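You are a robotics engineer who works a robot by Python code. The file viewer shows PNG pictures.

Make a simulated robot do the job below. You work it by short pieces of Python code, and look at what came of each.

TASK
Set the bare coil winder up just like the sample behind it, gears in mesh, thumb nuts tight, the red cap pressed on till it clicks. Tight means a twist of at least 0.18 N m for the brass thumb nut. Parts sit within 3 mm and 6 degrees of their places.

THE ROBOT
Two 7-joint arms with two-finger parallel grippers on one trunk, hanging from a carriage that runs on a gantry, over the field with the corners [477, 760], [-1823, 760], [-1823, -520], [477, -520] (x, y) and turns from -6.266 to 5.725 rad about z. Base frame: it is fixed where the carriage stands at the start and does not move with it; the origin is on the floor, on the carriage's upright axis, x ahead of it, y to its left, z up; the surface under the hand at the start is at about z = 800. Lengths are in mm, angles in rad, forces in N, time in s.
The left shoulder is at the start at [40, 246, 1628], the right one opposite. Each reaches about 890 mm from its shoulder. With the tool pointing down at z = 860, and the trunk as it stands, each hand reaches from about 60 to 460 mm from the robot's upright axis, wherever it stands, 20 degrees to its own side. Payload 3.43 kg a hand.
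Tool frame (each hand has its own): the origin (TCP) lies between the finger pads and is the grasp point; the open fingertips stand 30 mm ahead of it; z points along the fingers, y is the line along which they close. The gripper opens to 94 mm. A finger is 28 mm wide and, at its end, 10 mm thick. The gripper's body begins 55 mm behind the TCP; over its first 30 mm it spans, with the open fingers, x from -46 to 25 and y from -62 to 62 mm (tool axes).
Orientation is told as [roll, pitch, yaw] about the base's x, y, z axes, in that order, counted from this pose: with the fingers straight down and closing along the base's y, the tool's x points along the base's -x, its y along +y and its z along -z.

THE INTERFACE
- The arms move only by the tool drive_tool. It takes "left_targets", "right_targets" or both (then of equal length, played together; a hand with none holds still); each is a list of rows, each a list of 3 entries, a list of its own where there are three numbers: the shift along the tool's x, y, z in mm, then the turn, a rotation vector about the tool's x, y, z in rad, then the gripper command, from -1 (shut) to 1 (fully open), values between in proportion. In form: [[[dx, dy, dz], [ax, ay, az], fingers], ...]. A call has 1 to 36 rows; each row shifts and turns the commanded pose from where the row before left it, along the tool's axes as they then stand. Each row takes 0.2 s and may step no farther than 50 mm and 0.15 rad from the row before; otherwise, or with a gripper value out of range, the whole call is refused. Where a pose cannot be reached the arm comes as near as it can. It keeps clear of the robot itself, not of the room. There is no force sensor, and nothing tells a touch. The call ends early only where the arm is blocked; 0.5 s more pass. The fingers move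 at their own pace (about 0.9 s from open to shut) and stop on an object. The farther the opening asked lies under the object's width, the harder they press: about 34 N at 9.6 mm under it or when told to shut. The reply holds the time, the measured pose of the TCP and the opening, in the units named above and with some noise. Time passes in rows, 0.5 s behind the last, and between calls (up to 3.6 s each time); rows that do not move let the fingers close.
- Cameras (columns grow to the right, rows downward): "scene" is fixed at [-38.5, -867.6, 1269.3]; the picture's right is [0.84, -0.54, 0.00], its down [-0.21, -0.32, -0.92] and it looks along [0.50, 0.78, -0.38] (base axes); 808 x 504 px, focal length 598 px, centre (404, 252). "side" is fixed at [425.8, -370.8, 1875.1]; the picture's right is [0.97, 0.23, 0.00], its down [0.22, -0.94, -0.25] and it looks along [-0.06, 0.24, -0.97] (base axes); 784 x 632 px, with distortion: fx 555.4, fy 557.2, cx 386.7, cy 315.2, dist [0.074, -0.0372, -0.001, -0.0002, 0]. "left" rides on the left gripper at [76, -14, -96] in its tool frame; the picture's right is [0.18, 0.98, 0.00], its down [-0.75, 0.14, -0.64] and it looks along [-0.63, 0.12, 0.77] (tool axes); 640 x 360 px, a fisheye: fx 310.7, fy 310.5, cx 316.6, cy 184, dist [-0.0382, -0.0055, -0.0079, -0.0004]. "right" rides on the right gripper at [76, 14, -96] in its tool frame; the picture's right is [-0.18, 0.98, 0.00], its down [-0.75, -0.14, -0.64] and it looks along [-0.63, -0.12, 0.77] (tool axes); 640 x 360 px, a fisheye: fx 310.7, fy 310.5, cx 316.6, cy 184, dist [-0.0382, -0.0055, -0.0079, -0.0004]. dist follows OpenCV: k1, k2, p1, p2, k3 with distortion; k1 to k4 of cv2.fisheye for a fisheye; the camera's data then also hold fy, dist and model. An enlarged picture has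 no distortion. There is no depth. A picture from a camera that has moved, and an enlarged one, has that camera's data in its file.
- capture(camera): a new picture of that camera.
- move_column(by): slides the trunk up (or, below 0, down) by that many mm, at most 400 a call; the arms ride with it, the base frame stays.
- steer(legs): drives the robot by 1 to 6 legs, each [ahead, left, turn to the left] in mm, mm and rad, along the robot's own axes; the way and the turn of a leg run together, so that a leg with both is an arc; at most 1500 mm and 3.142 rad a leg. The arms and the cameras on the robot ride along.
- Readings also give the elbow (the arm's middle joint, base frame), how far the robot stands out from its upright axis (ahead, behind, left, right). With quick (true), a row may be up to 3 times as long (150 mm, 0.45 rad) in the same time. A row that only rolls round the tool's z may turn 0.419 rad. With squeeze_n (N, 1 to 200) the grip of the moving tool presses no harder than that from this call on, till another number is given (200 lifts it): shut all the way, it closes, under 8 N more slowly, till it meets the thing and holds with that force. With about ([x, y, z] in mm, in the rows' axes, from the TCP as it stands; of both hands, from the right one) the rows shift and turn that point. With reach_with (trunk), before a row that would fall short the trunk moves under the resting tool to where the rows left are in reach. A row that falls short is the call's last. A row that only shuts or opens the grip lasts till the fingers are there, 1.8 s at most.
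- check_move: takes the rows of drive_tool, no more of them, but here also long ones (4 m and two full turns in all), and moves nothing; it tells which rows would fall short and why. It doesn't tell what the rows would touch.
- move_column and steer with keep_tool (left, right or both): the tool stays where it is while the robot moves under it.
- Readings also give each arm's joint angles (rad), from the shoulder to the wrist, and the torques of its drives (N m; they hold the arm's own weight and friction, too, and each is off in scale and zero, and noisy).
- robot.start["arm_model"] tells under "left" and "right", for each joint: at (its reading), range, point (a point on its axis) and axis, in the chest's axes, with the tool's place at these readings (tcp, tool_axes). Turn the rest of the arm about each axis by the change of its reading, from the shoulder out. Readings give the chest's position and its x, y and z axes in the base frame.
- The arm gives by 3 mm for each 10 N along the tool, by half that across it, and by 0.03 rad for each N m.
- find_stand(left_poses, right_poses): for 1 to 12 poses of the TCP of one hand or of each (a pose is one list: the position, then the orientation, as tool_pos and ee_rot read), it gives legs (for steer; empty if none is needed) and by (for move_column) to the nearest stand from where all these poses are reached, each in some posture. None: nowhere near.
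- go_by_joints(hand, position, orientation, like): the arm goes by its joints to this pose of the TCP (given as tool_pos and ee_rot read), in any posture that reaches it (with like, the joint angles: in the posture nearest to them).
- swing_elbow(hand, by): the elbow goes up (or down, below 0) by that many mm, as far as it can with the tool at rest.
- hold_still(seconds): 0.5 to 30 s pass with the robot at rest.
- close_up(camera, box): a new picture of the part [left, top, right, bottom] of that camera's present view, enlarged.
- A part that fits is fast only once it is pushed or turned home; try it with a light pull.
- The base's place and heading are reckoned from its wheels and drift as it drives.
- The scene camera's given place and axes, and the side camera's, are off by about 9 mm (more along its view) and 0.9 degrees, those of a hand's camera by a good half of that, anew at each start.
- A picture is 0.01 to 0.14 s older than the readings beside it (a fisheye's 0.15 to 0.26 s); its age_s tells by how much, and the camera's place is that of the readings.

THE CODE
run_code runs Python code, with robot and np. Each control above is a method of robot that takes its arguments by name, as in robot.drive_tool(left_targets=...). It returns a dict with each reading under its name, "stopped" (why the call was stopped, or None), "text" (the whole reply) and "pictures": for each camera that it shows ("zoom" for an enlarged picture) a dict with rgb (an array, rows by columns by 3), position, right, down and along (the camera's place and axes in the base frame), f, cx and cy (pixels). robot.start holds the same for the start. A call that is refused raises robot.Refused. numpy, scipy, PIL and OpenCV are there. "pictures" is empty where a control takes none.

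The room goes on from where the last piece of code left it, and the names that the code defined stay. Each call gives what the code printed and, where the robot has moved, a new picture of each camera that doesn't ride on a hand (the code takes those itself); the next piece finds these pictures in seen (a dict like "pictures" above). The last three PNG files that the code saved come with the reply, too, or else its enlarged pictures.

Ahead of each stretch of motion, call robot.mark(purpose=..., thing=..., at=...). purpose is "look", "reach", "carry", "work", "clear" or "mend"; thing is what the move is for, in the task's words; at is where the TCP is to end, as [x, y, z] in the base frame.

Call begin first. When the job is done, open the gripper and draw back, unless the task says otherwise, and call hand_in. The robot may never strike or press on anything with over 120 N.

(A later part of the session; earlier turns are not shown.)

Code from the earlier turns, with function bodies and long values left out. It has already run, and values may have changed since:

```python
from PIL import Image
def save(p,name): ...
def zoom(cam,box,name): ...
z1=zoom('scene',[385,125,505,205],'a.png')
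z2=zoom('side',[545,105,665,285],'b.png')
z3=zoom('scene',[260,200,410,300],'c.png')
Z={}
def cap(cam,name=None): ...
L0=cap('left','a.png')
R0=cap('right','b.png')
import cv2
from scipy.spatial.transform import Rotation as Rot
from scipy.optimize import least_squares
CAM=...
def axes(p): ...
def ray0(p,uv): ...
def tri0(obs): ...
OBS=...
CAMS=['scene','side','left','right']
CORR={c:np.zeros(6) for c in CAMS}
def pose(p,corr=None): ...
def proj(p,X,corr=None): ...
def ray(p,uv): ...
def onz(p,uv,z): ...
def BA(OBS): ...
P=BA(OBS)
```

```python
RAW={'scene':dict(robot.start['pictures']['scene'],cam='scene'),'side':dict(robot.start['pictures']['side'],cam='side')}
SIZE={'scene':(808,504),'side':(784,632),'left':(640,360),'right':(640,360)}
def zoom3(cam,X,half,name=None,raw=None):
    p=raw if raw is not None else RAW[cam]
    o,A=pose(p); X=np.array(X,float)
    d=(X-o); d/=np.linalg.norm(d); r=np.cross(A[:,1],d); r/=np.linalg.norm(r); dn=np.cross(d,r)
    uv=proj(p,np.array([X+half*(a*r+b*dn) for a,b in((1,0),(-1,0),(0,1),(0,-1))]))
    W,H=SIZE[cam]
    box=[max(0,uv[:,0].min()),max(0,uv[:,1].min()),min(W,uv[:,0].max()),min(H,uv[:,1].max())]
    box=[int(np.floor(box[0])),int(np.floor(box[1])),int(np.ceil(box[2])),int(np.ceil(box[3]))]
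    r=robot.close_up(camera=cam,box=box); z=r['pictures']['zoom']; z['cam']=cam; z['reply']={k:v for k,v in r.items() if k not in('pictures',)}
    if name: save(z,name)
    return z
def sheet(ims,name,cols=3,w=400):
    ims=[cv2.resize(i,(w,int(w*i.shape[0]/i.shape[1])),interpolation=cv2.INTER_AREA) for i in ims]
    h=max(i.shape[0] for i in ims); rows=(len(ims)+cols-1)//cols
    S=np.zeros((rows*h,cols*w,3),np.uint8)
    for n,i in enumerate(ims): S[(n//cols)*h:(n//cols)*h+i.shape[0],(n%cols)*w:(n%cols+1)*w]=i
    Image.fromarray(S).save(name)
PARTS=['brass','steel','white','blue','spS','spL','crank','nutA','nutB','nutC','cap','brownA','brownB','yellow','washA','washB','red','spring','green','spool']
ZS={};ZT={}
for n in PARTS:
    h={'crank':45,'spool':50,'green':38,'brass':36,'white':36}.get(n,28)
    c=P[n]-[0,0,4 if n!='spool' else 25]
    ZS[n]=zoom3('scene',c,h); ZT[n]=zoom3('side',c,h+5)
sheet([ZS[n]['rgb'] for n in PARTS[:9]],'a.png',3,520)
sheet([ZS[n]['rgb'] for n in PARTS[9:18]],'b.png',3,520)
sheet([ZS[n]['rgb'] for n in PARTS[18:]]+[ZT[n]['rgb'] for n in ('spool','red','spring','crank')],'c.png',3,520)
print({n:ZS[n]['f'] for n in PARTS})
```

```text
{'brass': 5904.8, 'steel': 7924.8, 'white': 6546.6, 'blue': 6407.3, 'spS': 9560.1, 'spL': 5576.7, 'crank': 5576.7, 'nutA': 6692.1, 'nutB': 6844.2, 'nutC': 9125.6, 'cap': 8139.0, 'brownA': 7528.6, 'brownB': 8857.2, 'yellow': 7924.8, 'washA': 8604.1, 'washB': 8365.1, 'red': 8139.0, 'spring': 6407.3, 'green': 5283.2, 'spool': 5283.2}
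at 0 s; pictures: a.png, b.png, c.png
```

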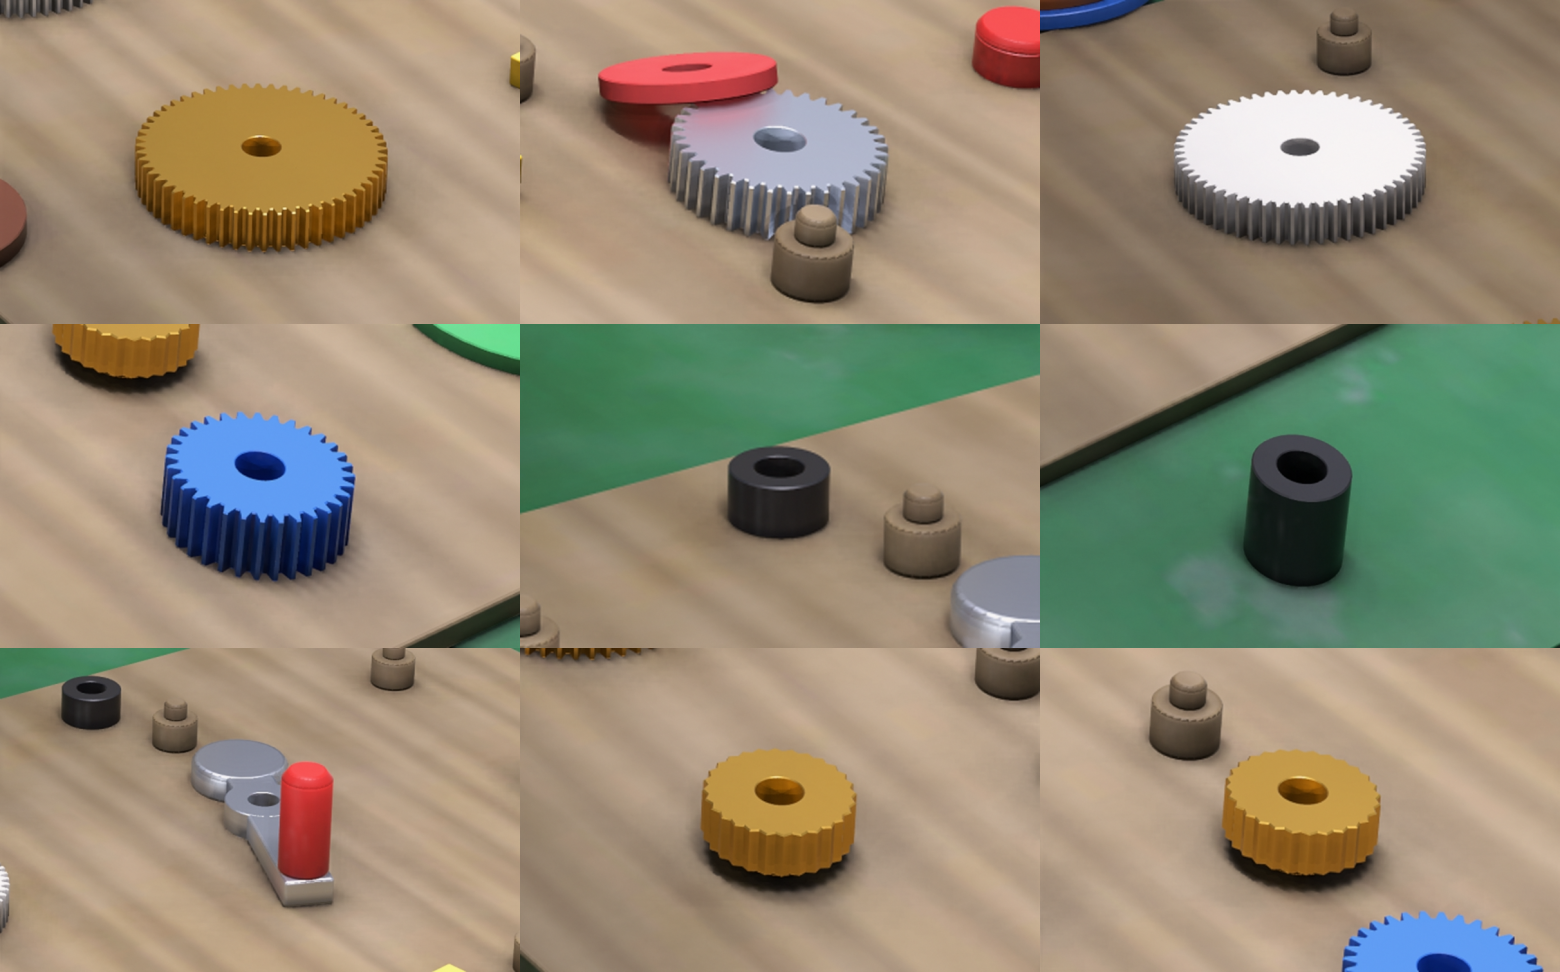

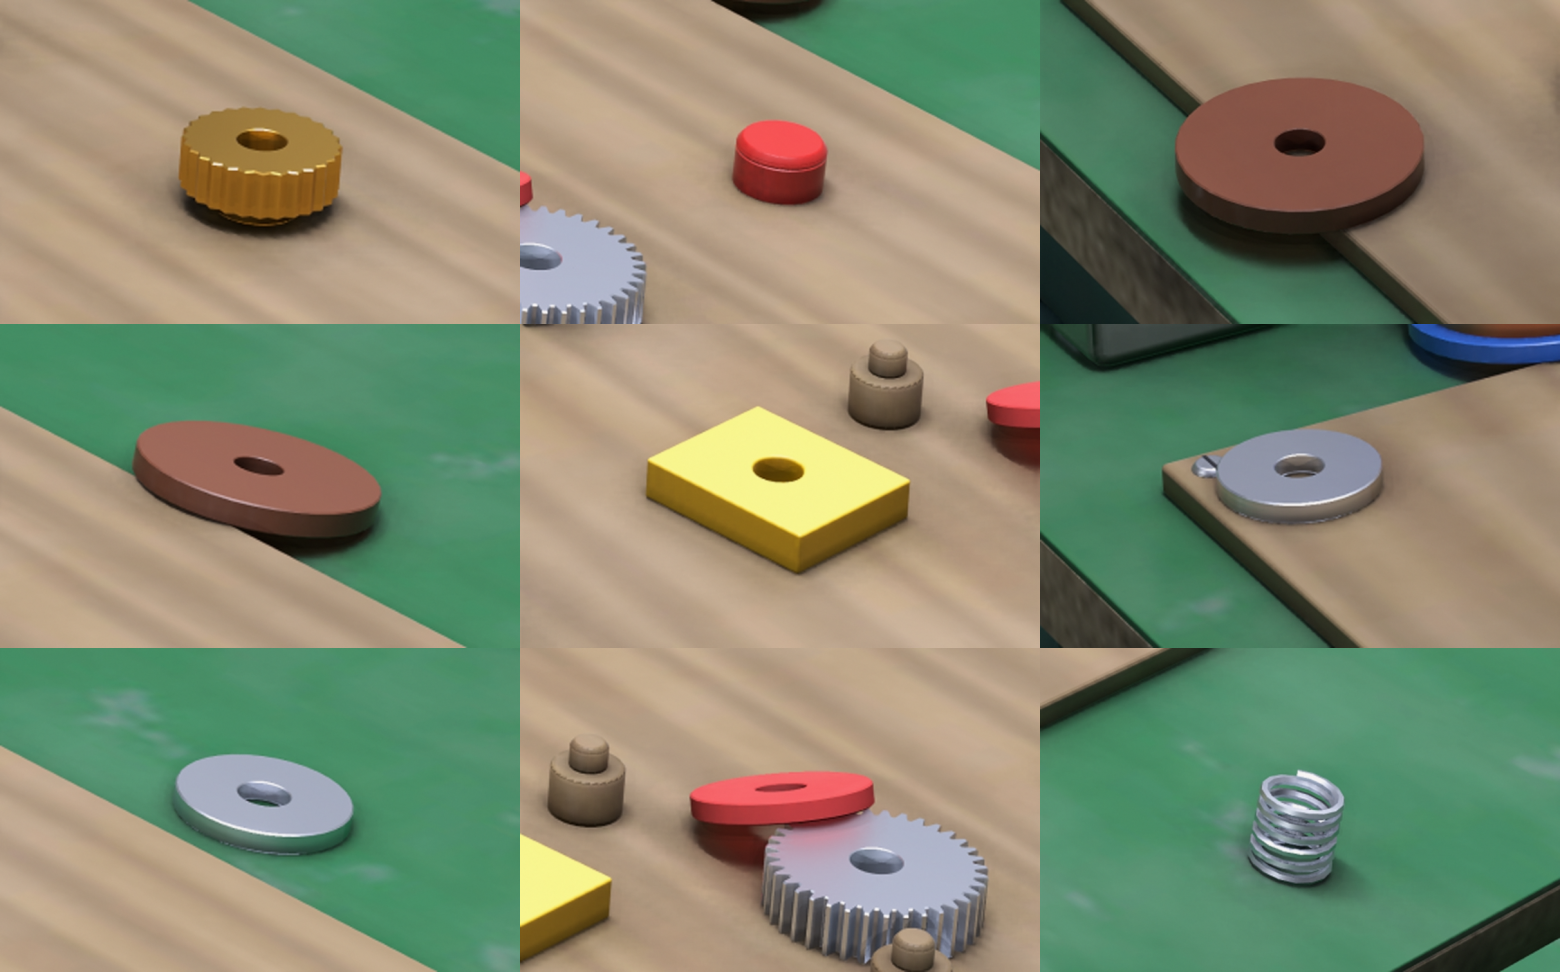

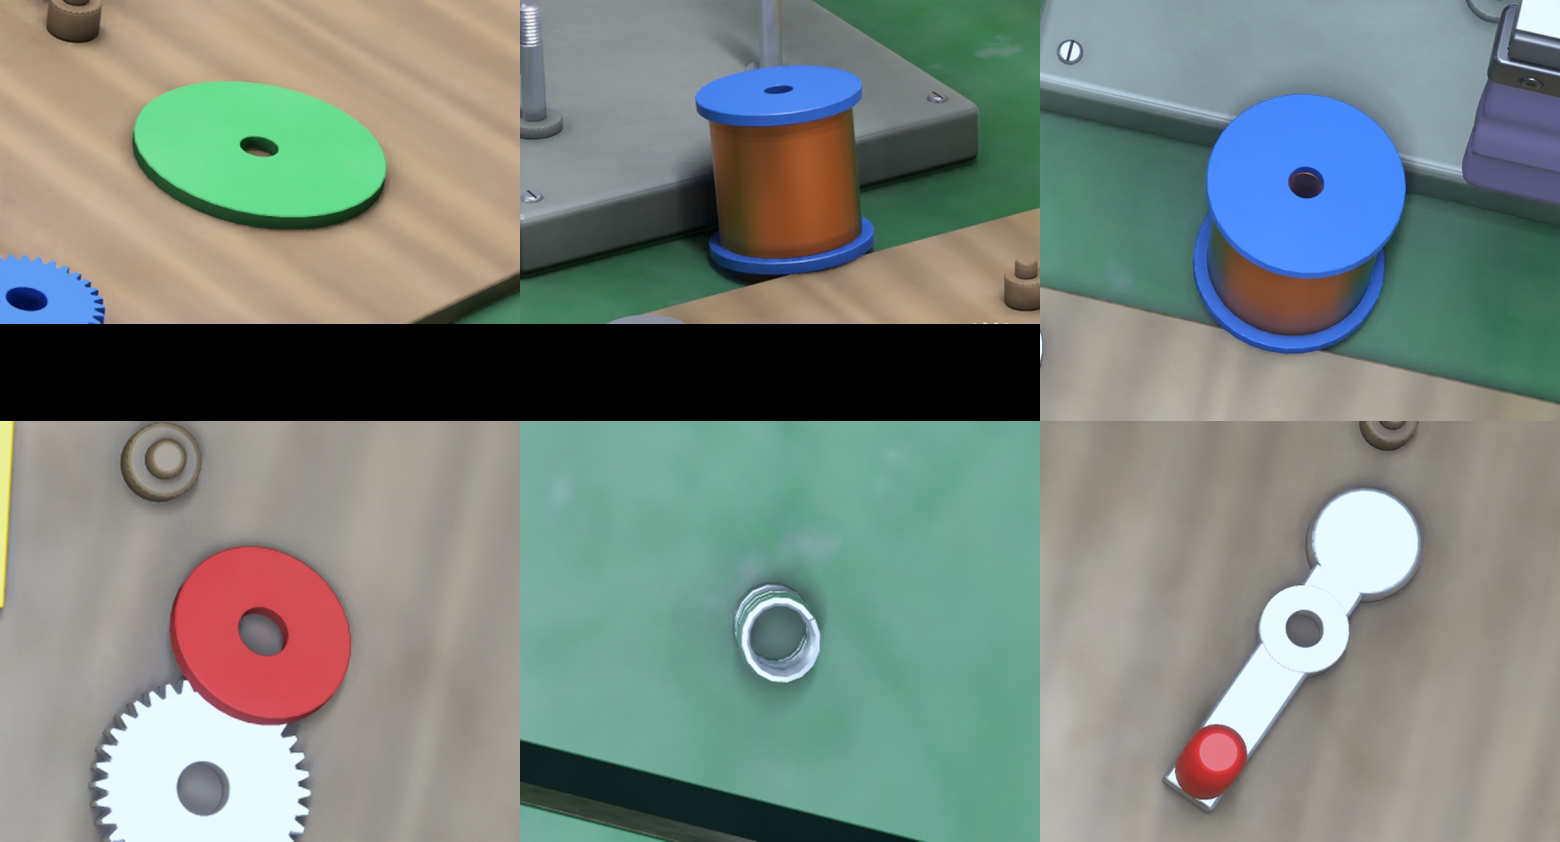

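```python
from scipy.ndimage import map_coordinates, gaussian_filter, gaussian_filter1d
def basis(n):
    n=np.array(n,float); n/=np.linalg.norm(n); a=np.cross([0,1,0],n); a/=np.linalg.norm(a); return a,np.cross(n,a),n
def circ(c,r,n=(0,0,1),t=None):
    if t is None: t=np.linspace(0,2*np.pi,120,endpoint=False)
    a,b,_=basis(n); return np.array(c)+r*(np.outer(np.cos(t),a)+np.outer(np.sin(t),b))
def samp(p,uv):
    if 'sm' not in p: p['sm']=gaussian_filter(p['rgb'].astype(np.float32),(0.8,0.8,0))
    return np.stack([map_coordinates(p['sm'][...,k],[uv[...,1],uv[...,0]],order=1,mode='nearest') for k in range(3)],-1)
def edges(p,c,r,n,t,wmm):
    uv=proj(p,circ(c,r,n,t)); uv2=proj(p,circ(c,r,n,t+1e-3)); tg=uv2-uv; nr=np.c_[tg[:,1],-tg[:,0]]; nr/=np.linalg.norm(nr,axis=1)[:,None]
    o,A=pose(p); sc=p['f']/((np.array(c)-o)@A[:,2]); w=max(2.0,wmm*sc)
    s=np.arange(-w,w+.01,0.25); pts=uv[:,None,:]+s[None,:,None]*nr[:,None,:]
    v=samp(p,pts); g=np.linalg.norm(gaussian_filter1d(v,3,axis=1,order=1,mode='nearest'),axis=2)
    i=g.argmax(1); H,W=p['rgb'].shape[:2]
    e=pts[np.arange(len(t)),i]; gm=g.max(1)*4
    ok=(i>1)&(i<len(s)-2)&(gm>2.5)&(e[:,0]>2)&(e[:,0]<W-3)&(e[:,1]>2)&(e[:,1]<H-3)
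    return t[ok],e[ok],nr[ok],sc
def fitc(ps,c,rs,n=(0,0,1),free='xyzr',ws=(1.5,0.8,0.5),ts=None,draw=None):
    # concentric circles (radii rs) on one plane seen in pictures ps
    c=np.array(c,float); rs=list(rs); n=np.array(n,float)/n[2]
    T=np.linspace(0,2*np.pi,120,endpoint=False)
    for w in ws:
        E=[(p,j)+edges(p,c,r,n,T if ts is None or ts[j] is None else ts[j],w) for p in ps for j,r in enumerate(rs)]
        def un(v):
            v=list(v); cc=c.copy(); rr=list(rs); nn=n.copy()
            for i,k in enumerate('xyz'):
                if k in free: cc[i]=v.pop(0)
            if 'r' in free: rr=[v.pop(0) for _ in rs]
            if 'n' in free: nn=np.array([v.pop(0),v.pop(0),1])
            return cc,rr,nn
        v0=[c[i] for i,k in enumerate('xyz') if k in free]+(rs if 'r' in free else [])+(list(n[:2]) if 'n' in free else [])
        def res(v):
            cc,rr,nn=un(v)
            return np.concatenate([((proj(p,circ(cc,rr[j],nn,t))-e)*nr).sum(1)/sc for p,j,t,e,nr,sc in E if len(t)>0])
        s=least_squares(res,v0,loss='cauchy',f_scale=0.08); c,rs,n=un(s.x)
    ims=[]
    for p in ps:
        im=p['rgb'].copy()
        for r in rs:
            for q in proj(p,circ(c,r,n))[::2]: cv2.circle(im,(int(round(q[0]*16)),int(round(q[1]*16))),16,(255,0,255),-1,cv2.LINE_AA,4)
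        ims.append(im)
    return dict(c=c,r=np.array(rs),n=n/np.linalg.norm(n),med=float(np.median(np.abs(s.fun))),N=len(s.fun),ims=ims)
R0g={'brass':(28,4.3),'steel':(17,4.3),'white':(28,4.3),'blue':(16,4.3),'spS':(8.5,4.3),'spL':(8.5,4.3),'crank':(10,4.3),'nutA':(14,4.3),'nutB':(14,4.3),'nutC':(14,4.3),'cap':(7,),'brownA':(22,4.3),'brownB':(22,4.3),'yellow':(4.3,),'washA':(15,4.3),'washB':(15,4.3),'red':(16,4.3),'green':(30,4.3),'spool':(25,4.3)}
N0={'brownB':(0.17,0,1),'red':(0.1,0.3,1),'spool':(0,0.13,1)}
F={}
for n,rs in R0g.items():
    F[n]=f=fitc([ZS[n],ZT[n]],P[n],rs,N0.get(n,(0,0,1)),'xyzrn' if n in N0 or n in('brownA','green') else 'xyzr',ws=(2,1.2,0.8,0.5))
    print(n,f['c'],'D',2*f['r'],'n',np.round(f['n'],3),'med',round(f['med'],3),f['N'])
sheet([F[n]['ims'][k] for n in ('red','brownB','spool') for k in (0,1)],'a.png',2,600)
```

```text
brass [ 404.85 -254.02  810.59] D [57.25  9.34] n [0. 0. 1.] med 0.062 453
steel [ 557.41 -302.35  809.95] D [33.54  9.27] n [0. 0. 1.] med 0.085 404
white [ 413.73 -132.98  810.27] D [53.81  9.06] n [0. 0. 1.] med 0.077 432
blue [ 433.06 -422.21  813.77] D [33.24  9.27] n [0. 0. 1.] med 0.086 463
spS [528.78 -56.91 809.62] D [18.08  9.41] n [0. 0. 1.] med 0.046 480
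spL [ 362.76 -499.92  814.87] D [17.44  9.36] n [0. 0. 1.] med 0.047 480
crank [ 529.18 -142.15  807.74] D [21.63  9.23] n [0. 0. 1.] med 0.066 423
nutA [ 382.76 -350.03  813.81] D [26.98  9.12] n [0. 0. 1.] med 0.074 474
nutB [ 449.63 -368.51  813.6 ] D [26.95  9.12] n [0. 0. 1.] med 0.084 480
nutC [ 621.9  -170.97  812.53] D [27.06  9.15] n [0. 0. 1.] med 0.117 480
cap [ 626.83 -293.95  809.4 ] D [13.74] n [0. 0. 1.] med 0.034 240
brownA [ 329.63 -231.09  805.53] D [43.46  9.35] n [-0.01 -0.01  1.  ] med 0.051 480
brownB [ 689.93 -218.94  801.71] D [43.84  9.11] n [ 0.15 -0.    0.99] med 0.057 480
yellow [ 499.7  -264.3   808.04] D [9.11] n [0. 0. 1.] med 0.046 240
washA [343.48 -51.99 804.42] D [29.52  9.26] n [0. 0. 1.] med 0.037 480
washB [ 700.09 -332.38  797.69] D [29.53  9.24] n [0. 0. 1.] med 0.043 480
red [ 562.35 -273.43  809.55] D [31.96  9.06] n [0.09 0.35 0.93] med 0.033 480
green [ 534.   -397.59  804.19] D [59.04  9.15] n [0. 0. 1.] med 0.046 480
spool [417.51  -2.3  849.04] D [51.94  9.21] n [-0.    0.12  0.99] med 0.054 480
at 0 s; pictures: a.png
```

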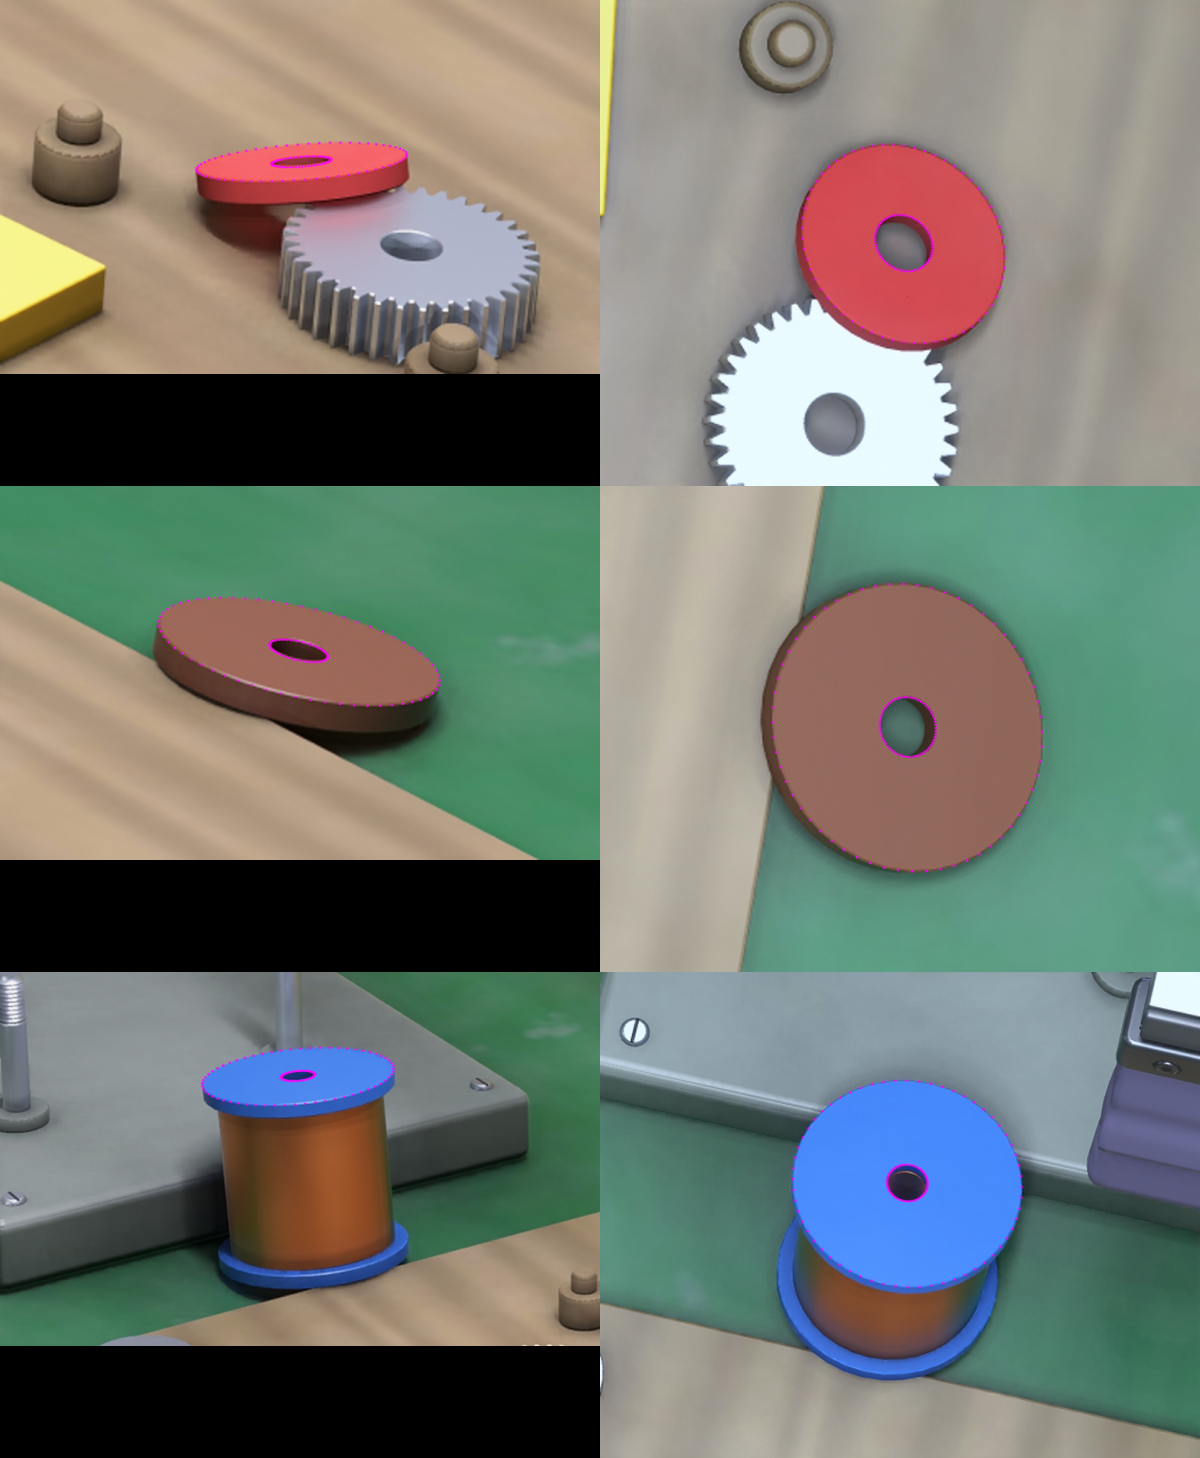

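```python
L0['cam']='left'; R0['cam']='right'
ZP={}
for n in ('p1','p2','p3','p4','p5'):
    ZP[n]=zoom3('scene',(P[n]+[P[n][0],P[n][1],816])/2,42)
def rect(p,c,half,res=0.1,n=(0,0,1),ex=None,ey=None):
    # orthographic view of a plane: picture right = ex (default +x), up = ey (default +y)
    if ex is None: ex,ey,_=basis(n)
    s=np.arange(-half,half,res)+res/2; U,V=np.meshgrid(s,-s)
    X=np.array(c)+U.reshape(-1,1)*np.array(ex)+V.reshape(-1,1)*np.array(ey)
    uv=proj(p,X).astype(np.float32)
    return cv2.remap(p['rgb'],uv[:,0].reshape(U.shape),uv[:,1].reshape(U.shape),cv2.INTER_CUBIC)
def elev(p,c,half,res=0.1,grid=5):
    o,_=pose(p); d=np.array(c)-o; d[2]=0; d/=np.linalg.norm(d); ex=np.array([d[1],-d[0],0])
    im=rect(p,c,half,res,ex=ex,ey=[0,0,1]).copy(); N=im.shape[0]
    for z in range(int(np.ceil((c[2]-half)/grid)*grid),int(c[2]+half),grid):
        y=int(round((c[2]+half-z)/res)); cv2.line(im,(0,y),(25,y),(255,255,0),1); cv2.line(im,(N//2-6,y),(N//2+6,y),(255,0,255),1); cv2.putText(im,str(z),(28,y+4),0,0.45,(255,255,0),1)
    for x in range(-int(half//grid)*grid,int(half),grid):
        u=int(round((x+half)/res)); cv2.line(im,(u,N-15),(u,N),(255,255,0),1)
    return im
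sheet([elev(ZP[n],[P[n][0],P[n][1],852],40,0.125) for n in ('p1','p2','p3','p4','p5')],'a.png',3,640)
def teeth(p,c,r,n=(0,0,1),t=None,Ns=range(20,70)):
    t=np.linspace(0,2*np.pi,1440,endpoint=False) if t is None else t
    v=samp(p,proj(p,circ(c,r,n,t))).mean(1); v=v-gaussian_filter1d(v,30,mode='wrap')
    a={N:(v*np.exp(1j*N*t)).mean() for N in Ns}; N=max(a,key=lambda k:abs(a[k])); return N,np.degrees(np.angle(a[N]))/N,abs(a[N])
for n,r in(('brass',28),('steel',17),('white',27.5),('blue',16)): print(n,[teeth(ZT[n],F[n]['c'],r+d) for d in(-.5,0,.5)])
sheet([rect(ZT[n],F[n]['c'],32) for n in('brass','steel','white','blue','yellow','nutA')],'b.png',3,640)
```

```text
brass [(56, np.float64(-1.6478682003977296), np.float64(45.15399476569071)), (56, np.float64(-1.6454463694826014), np.float64(42.46129673817446)), (56, np.float64(-1.6486534731025413), np.float64(30.24612169047957))]
steel [(36, np.float64(1.0404200571666118), np.float64(6.364037504913079)), (36, np.float64(0.944442197894134), np.float64(31.288737373438483)), (36, np.float64(0.9207627435774568), np.float64(35.22163263176903))]
white [(56, np.float64(-3.176372180204879), np.float64(33.123343183553)), (56, np.float64(-3.1757750126921236), np.float64(42.69017310967022)), (56, np.float64(-3.1659322111474113), np.float64(42.121025030051655))]
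blue [(32, np.float64(2.765872755933415), np.float64(36.06250603191399)), (32, np.float64(2.774215421175572), np.float64(30.915110463870917)), (32, np.float64(2.8188918673536483), np.float64(19.58683870637359))]
at 0 s; pictures: a.png, b.png
```

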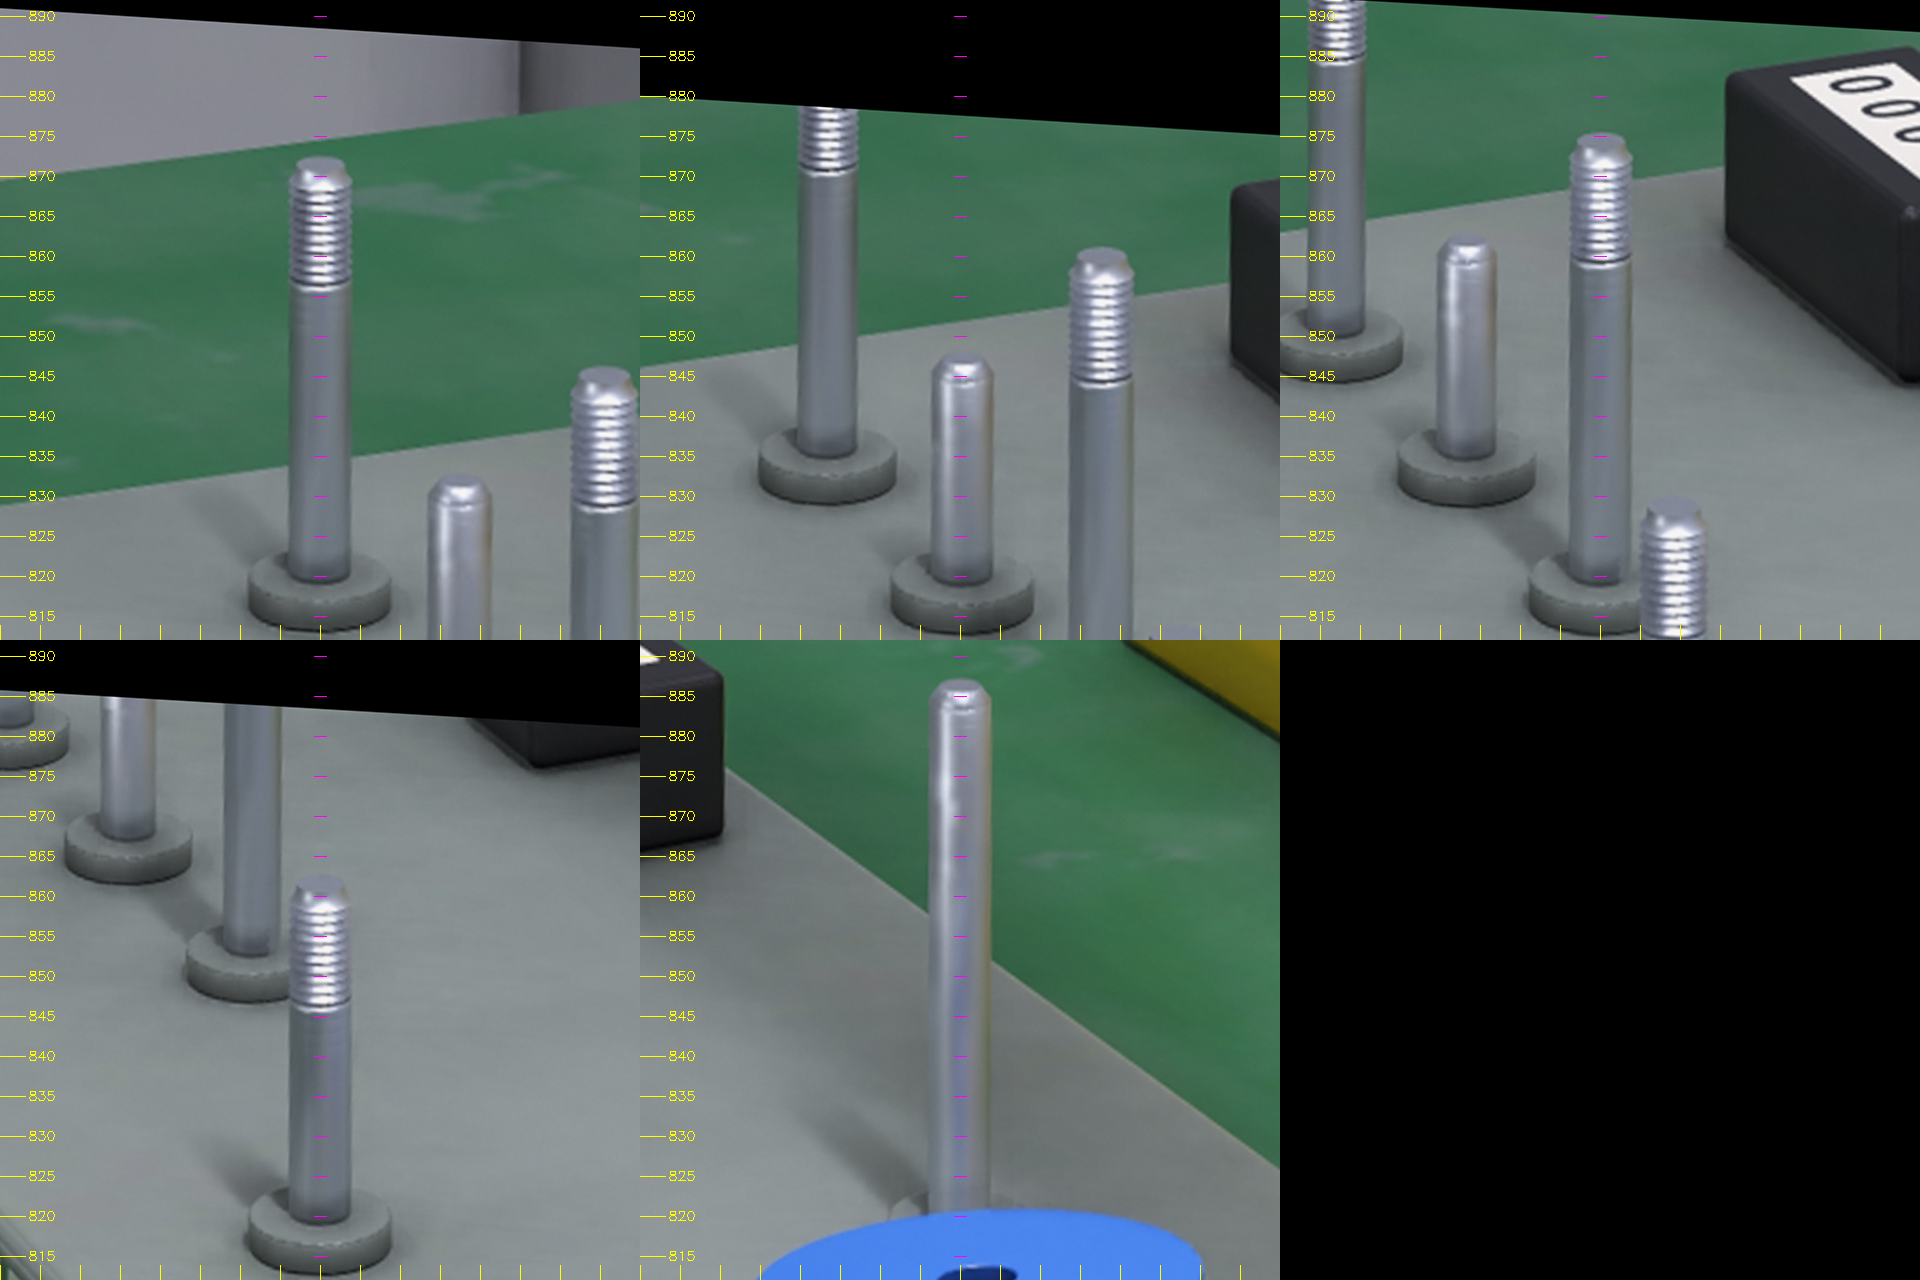

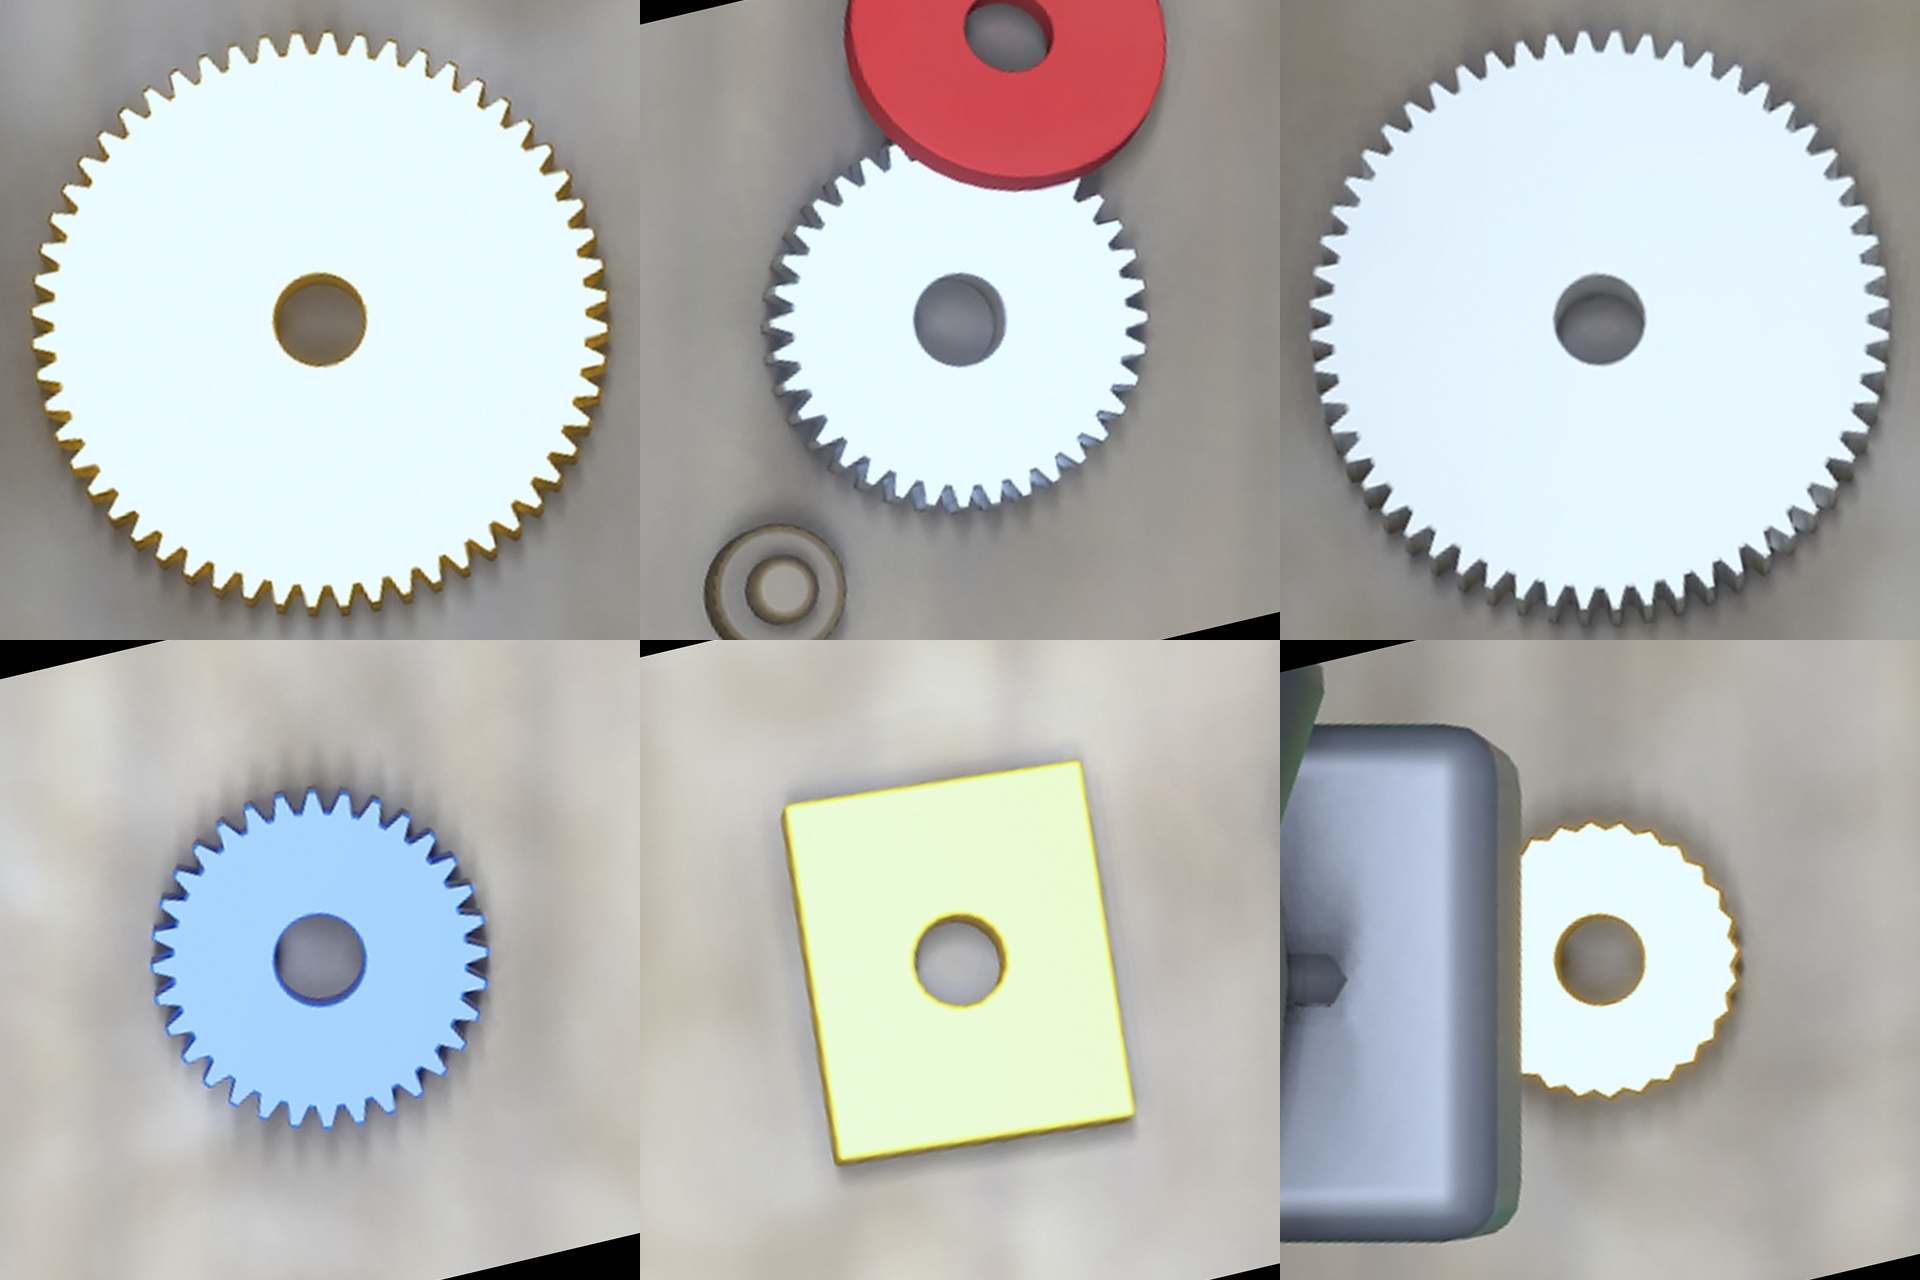

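```python
AM=robot.start['arm_model']
R_DOWN=np.diag([-1.,1,-1])
def Rrpy(e): return Rot.from_euler('xyz',e).as_matrix()@R_DOWN
def rpy(R): return Rot.from_matrix(R@R_DOWN.T).as_euler('xyz')
def fk(h,q):
    m=AM[h]; R=np.eye(3); t=np.zeros(3); pts=[]
    for i in range(7):
        p=np.array(m['point'][i]); a=np.array(m['axis'][i]); a=a/np.linalg.norm(a); pts.append(R@p+t)
        Ri=Rot.from_rotvec(a*(q[i]-m['at'][i])).as_matrix(); t=t+R@(p-Ri@p); R=R@Ri
    return R@np.array(m['tcp'])+t,R@np.array(m['tool_axes']).T,np.array(pts)
def ik(h,X,R,q0):
    rg=np.array(AM[h]['range'])
    def res(q):
        x,r,_=fk(h,q); return np.r_[x-X,200*Rot.from_matrix(r@R.T).as_rotvec(),0.3*(q-q0)]
    s=least_squares(res,np.clip(q0,rg[:,0]+.06,rg[:,1]-.06),bounds=(rg[:,0]+.05,rg[:,1]-.05)); return s.x,np.linalg.norm(s.fun[:6])
q0=np.array(AM['right']['at'])
for ch in ([130,80,1380],[180,60,1400],[180,100,1400]):
    print(ch)
    for n,yaw in(('washA',1.0),('brownA',0),('spL',0.5),('spring',0.5),('washB',0.5),('brownB',0),('p1',1.57),('p4',1.57),('p5',1.57)):
        for z in(828,960):
            q,e=ik('right',np.r_[P[n][:2],z]-ch,Rrpy([0,0,yaw]),q0); print(' ',n,z,q,round(e,1),'elbow',(fk('right',q)[2][3]+ch).round())
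Tl=np.array(robot.start['left_tool_pos']);Tr=np.array(robot.start['right_tool_pos'])
zf=zoom('scene',[410,85,525,195],'a.png'); zf['cam']='scene'
zf2=zoom('scene',[330,20,440,160],'b.png'); zf2['cam']='scene'
```

```text
[130, 80, 1380]
  washA 828 [-0.48  0.28 -0.45  2.05 -0.22 -1.5  -0.25] 0.0 elbow [  43. -245. 1074.]
  washA 960 [-0.55  0.07 -0.32  2.41 -0.38 -1.88 -0.32] 0.0 elbow [  17. -179. 1076.]
  brownA 828 [-0.62 -0.23  0.33  2.11 -0.06 -1.45 -0.33] 0.0 elbow [   1.  -98. 1093.]
  brownA 960 [-0.65  0.46 -0.18  2.46  1.02 -1.85 -0.58] 0.0 elbow [   9. -310. 1117.]
  spL 828 [ 0.01 -0.01  1.15  1.59 -0.5  -1.6  -1.16] 0.0 elbow [ 186. -193. 1041.]
  spL 960 [ 0.01  0.02  1.05  1.94 -0.   -1.96 -1.55] 0.4 elbow [ 190. -200. 1042.]
  spring 828 [ 0.33  0.33  0.67  1.   -0.35 -1.45 -0.89] 0.0 elbow [ 294. -295. 1090.]
  spring 960 [ 0.37  0.26  0.76  1.38 -0.3  -1.84 -1.  ] 0.0 elbow [ 308. -273. 1088.]
  washB 828 [ 0.53  0.18  0.25  0.85 -0.17 -1.4  -0.64] 0.0 elbow [ 363. -236. 1109.]
  washB 960 [ 0.51  0.14  0.33  1.26 -0.21 -1.79 -0.64] 0.0 elbow [ 359. -222. 1103.]
  brownB 828 [ 0.42  0.03  0.09  1.06  0.07 -1.48 -0.16] 0.0 elbow [ 336. -180. 1083.]
  brownB 960 [ 0.42  0.04  0.09  1.42  0.01 -1.84 -0.1 ] 0.0 elbow [ 335. -183. 1083.]
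  p1 828 [ 0.13 -0.21 -1.03  1.29 -0.19 -1.54 -0.34] 0.0 elbow [ 229.  -68. 1059.]
  p1 960 [ 0.06 -0.3  -0.92  1.61 -0.4  -1.91 -0.24] 0.0 elbow [ 208.  -42. 1065.]
  p4 828 [-0.16  0.14 -0.77  1.8  -0.39 -1.59 -0.4 ] 0.0 elbow [ 140. -192. 1042.]
  p4 960 [-0.11  0.14 -0.88  2.14 -0.   -1.96 -0.68] 0.9 elbow [ 151. -188. 1041.]
  p5 828 [-0.04  0.01 -0.61  1.64 -0.41 -1.6  -0.55] 0.0 elbow [ 182. -153. 1040.]
  p5 960 [-0.01  0.01 -0.7   1.97 -0.   -1.96 -0.87] 1.0 elbow [ 191. -148. 1041.]
[180, 60, 1400]
  washA 828 [-0.44  0.44 -0.72  2.03 -0.03 -1.41 -0.14] 0.0 elbow [ 106. -312. 1105.]
  washA 960 [-0.62  0.24 -0.47  2.41 -0.45 -1.78 -0.05] 0.0 elbow [  51. -252. 1112.]
  brownA 828 [-0.77 -0.26  0.28  2.11 -0.06 -1.31 -0.32] 0.0 elbow [  12. -108. 1142.]
  brownA 960 [-0.69  0.6  -0.44  2.46  1.42 -1.71 -0.7 ] 6.4 elbow [  59. -368. 1161.]
  spL 828 [-0.05 -0.09  1.25  1.65 -0.59 -1.54 -1.16] 0.0 elbow [ 213. -184. 1060.]
  spL 960 [ 0.01 -0.12  1.21  2.02 -0.15 -1.91 -1.57] 0.0 elbow [ 234. -174. 1060.]
  spring 828 [ 0.18  0.23  0.75  1.18 -0.4  -1.46 -0.88] 0.0 elbow [ 301. -285. 1085.]
  spring 960 [ 0.24  0.15  0.83  1.56 -0.29 -1.85 -1.06] 0.0 elbow [ 321. -261. 1084.]
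  washB 828 [ 0.34  0.13  0.28  1.09 -0.2  -1.44 -0.61] 0.0 elbow [ 359. -238. 1094.]
  washB 960 [ 0.34  0.07  0.35  1.47 -0.22 -1.82 -0.65] 0.0 elbow [ 361. -221. 1092.]
  brownB 828 [ 0.25  0.01  0.06  1.24  0.08 -1.49 -0.14] 0.0 elbow [ 334. -191. 1079.]
  brownB 960 [ 0.25  0.02  0.07  1.6   0.   -1.85 -0.07] 0.0 elbow [ 335. -194. 1080.]
  p1 828 [ 0.1  -0.22 -1.17  1.24 -0.1  -1.49 -0.29] 0.0 elbow [ 266.  -83. 1079.]
  p1 960 [ 0.03 -0.27 -1.05  1.59 -0.37 -1.86 -0.14] 0.0 elbow [ 246.  -69. 1082.]
  p4 828 [-0.12  0.21 -0.98  1.77 -0.28 -1.53 -0.29] 0.0 elbow [ 195. -231. 1064.]
  p4 960 [-0.3   0.04 -0.78  2.12 -0.54 -1.92 -0.29] 0.0 elbow [ 142. -178. 1069.]
  p5 828 [-0.07  0.08 -0.77  1.65 -0.33 -1.54 -0.46] 0.0 elbow [ 219. -192. 1060.]
  p5 960 [-0.18 -0.09 -0.62  1.98 -0.51 -1.93 -0.49] 0.0 elbow [ 186. -139. 1065.]
[180, 100, 1400]
  washA 828 [-0.58  0.41 -0.52  2.07 -0.07 -1.37 -0.28] 0.0 elbow [  69. -266. 1120.]
  washA 960 [-0.73  0.19 -0.3   2.46 -0.41 -1.72 -0.24] 0.0 elbow [  19. -202. 1131.]
  brownA 828 [-0.66 -0.35  0.54  2.08 -0.36 -1.34 -0.28] 0.0 elbow [  44.  -45. 1127.]
  brownA 960 [-0.8   0.29 -0.07  2.46  1.19 -1.73 -0.92] 0.0 elbow [   8. -241. 1151.]
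  spL 828 [-0.02  0.01  1.28  1.53 -0.61 -1.53 -1.17] 0.0 elbow [ 222. -181. 1062.]
  spL 960 [ 0.07 -0.03  1.28  1.91 -0.22 -1.91 -1.57] 0.0 elbow [ 252. -168. 1062.]
  spring 828 [ 0.23  0.33  0.77  1.04 -0.41 -1.42 -0.92] 0.0 elbow [ 315. -275. 1100.]
  spring 960 [ 0.29  0.23  0.88  1.44 -0.32 -1.82 -1.08] 0.0 elbow [ 332. -248. 1095.]
  washB 828 [ 0.37  0.18  0.34  1.01 -0.22 -1.42 -0.66] 0.0 elbow [ 369. -216. 1102.]
  washB 960 [ 0.37  0.11  0.42  1.41 -0.23 -1.8  -0.7 ] 0.0 elbow [ 369. -197. 1099.]
  brownB 828 [ 0.26  0.03  0.14  1.22  0.05 -1.48 -0.2 ] 0.0 elbow [ 338. -162. 1081.]
  brownB 960 [ 0.26  0.04  0.15  1.58 -0.01 -1.85 -0.15] 0.0 elbow [ 338. -164. 1081.]
  p1 828 [ 0.06 -0.11 -1.13  1.39 -0.16 -1.52 -0.28] 0.0 elbow [ 254.  -80. 1068.]
  p1 960 [-0.03 -0.19 -1.    1.72 -0.42 -1.9  -0.17] 0.0 elbow [ 227.  -55. 1072.]
  p4 828 [-0.2   0.28 -0.89  1.85 -0.31 -1.51 -0.34] 0.0 elbow [ 174. -217. 1070.]
  p4 960 [-0.38  0.08 -0.68  2.2  -0.55 -1.9  -0.38] 0.0 elbow [ 117. -155. 1076.]
  p5 828 [-0.14  0.13 -0.67  1.72 -0.38 -1.54 -0.52] 0.0 elbow [ 198. -169. 1061.]
  p5 960 [-0.24 -0.06 -0.52  2.07 -0.51 -1.93 -0.59] 0.0 elbow [ 165. -110. 1066.]
at 0 s; pictures: a.png, b.png
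```

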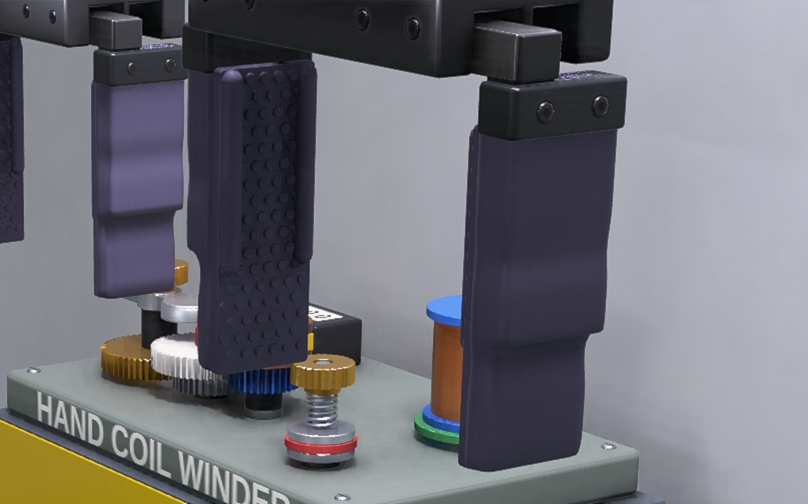

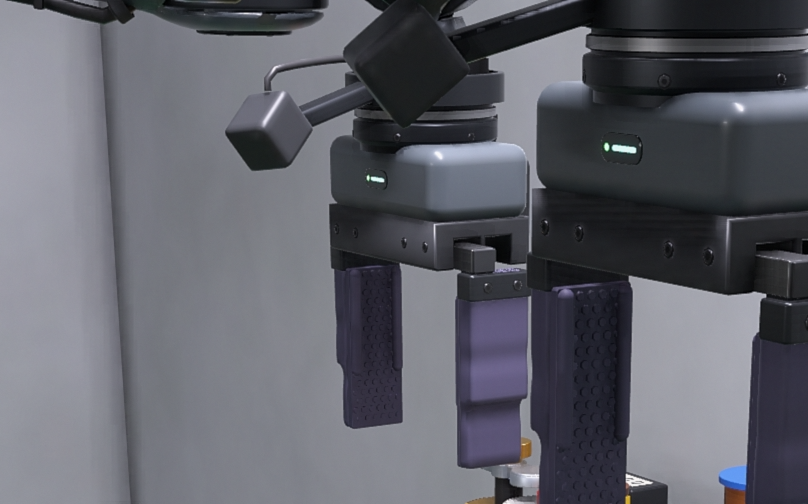

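```python
def fingerbox(T,R,w,h=30,th=10):
    segs=[]
    for s in(1,-1):
        c=[np.array([x,s*y,z]) for z in(30,30-h) for x,y in((-14,w/2),(14,w/2),(14,w/2+th),(-14,w/2+th))]
        for i in range(4): segs+=[(c[i],c[(i+1)%4]),(c[i],c[i+4])]
    return [(T+R@a,T+R@b) for a,b in segs]
def drawsegs(p,segs,im=None,col=(0,255,0)):
    im=p['rgb'].copy() if im is None else im
    for a,b in segs:
        u=proj(p,np.array([a,b])); cv2.line(im,tuple(np.round(u[0]*16).astype(int).tolist()),tuple(np.round(u[1]*16).astype(int).tolist()),col,1,cv2.LINE_AA,4)
    return im
sg=fingerbox(Tr,Rrpy(robot.start['right_ee_rot']),94)+fingerbox(Tl,Rrpy(robot.start['left_ee_rot']),94)
za=zoom3('right',Tr+[0,50,-18],25,raw=R0); zb=zoom3('right',Tr+[0,-50,-18],25,raw=R0)
sheet([drawsegs(zf,sg),drawsegs(zf2,sg),drawsegs(za,sg[:16]),drawsegs(zb,sg[:16])],'a.png',2,808)
print(za['reply']['text'])
```

```text
4.92 times; it has an f, cx and cy of its own
at 0 s; pictures: a.png
```

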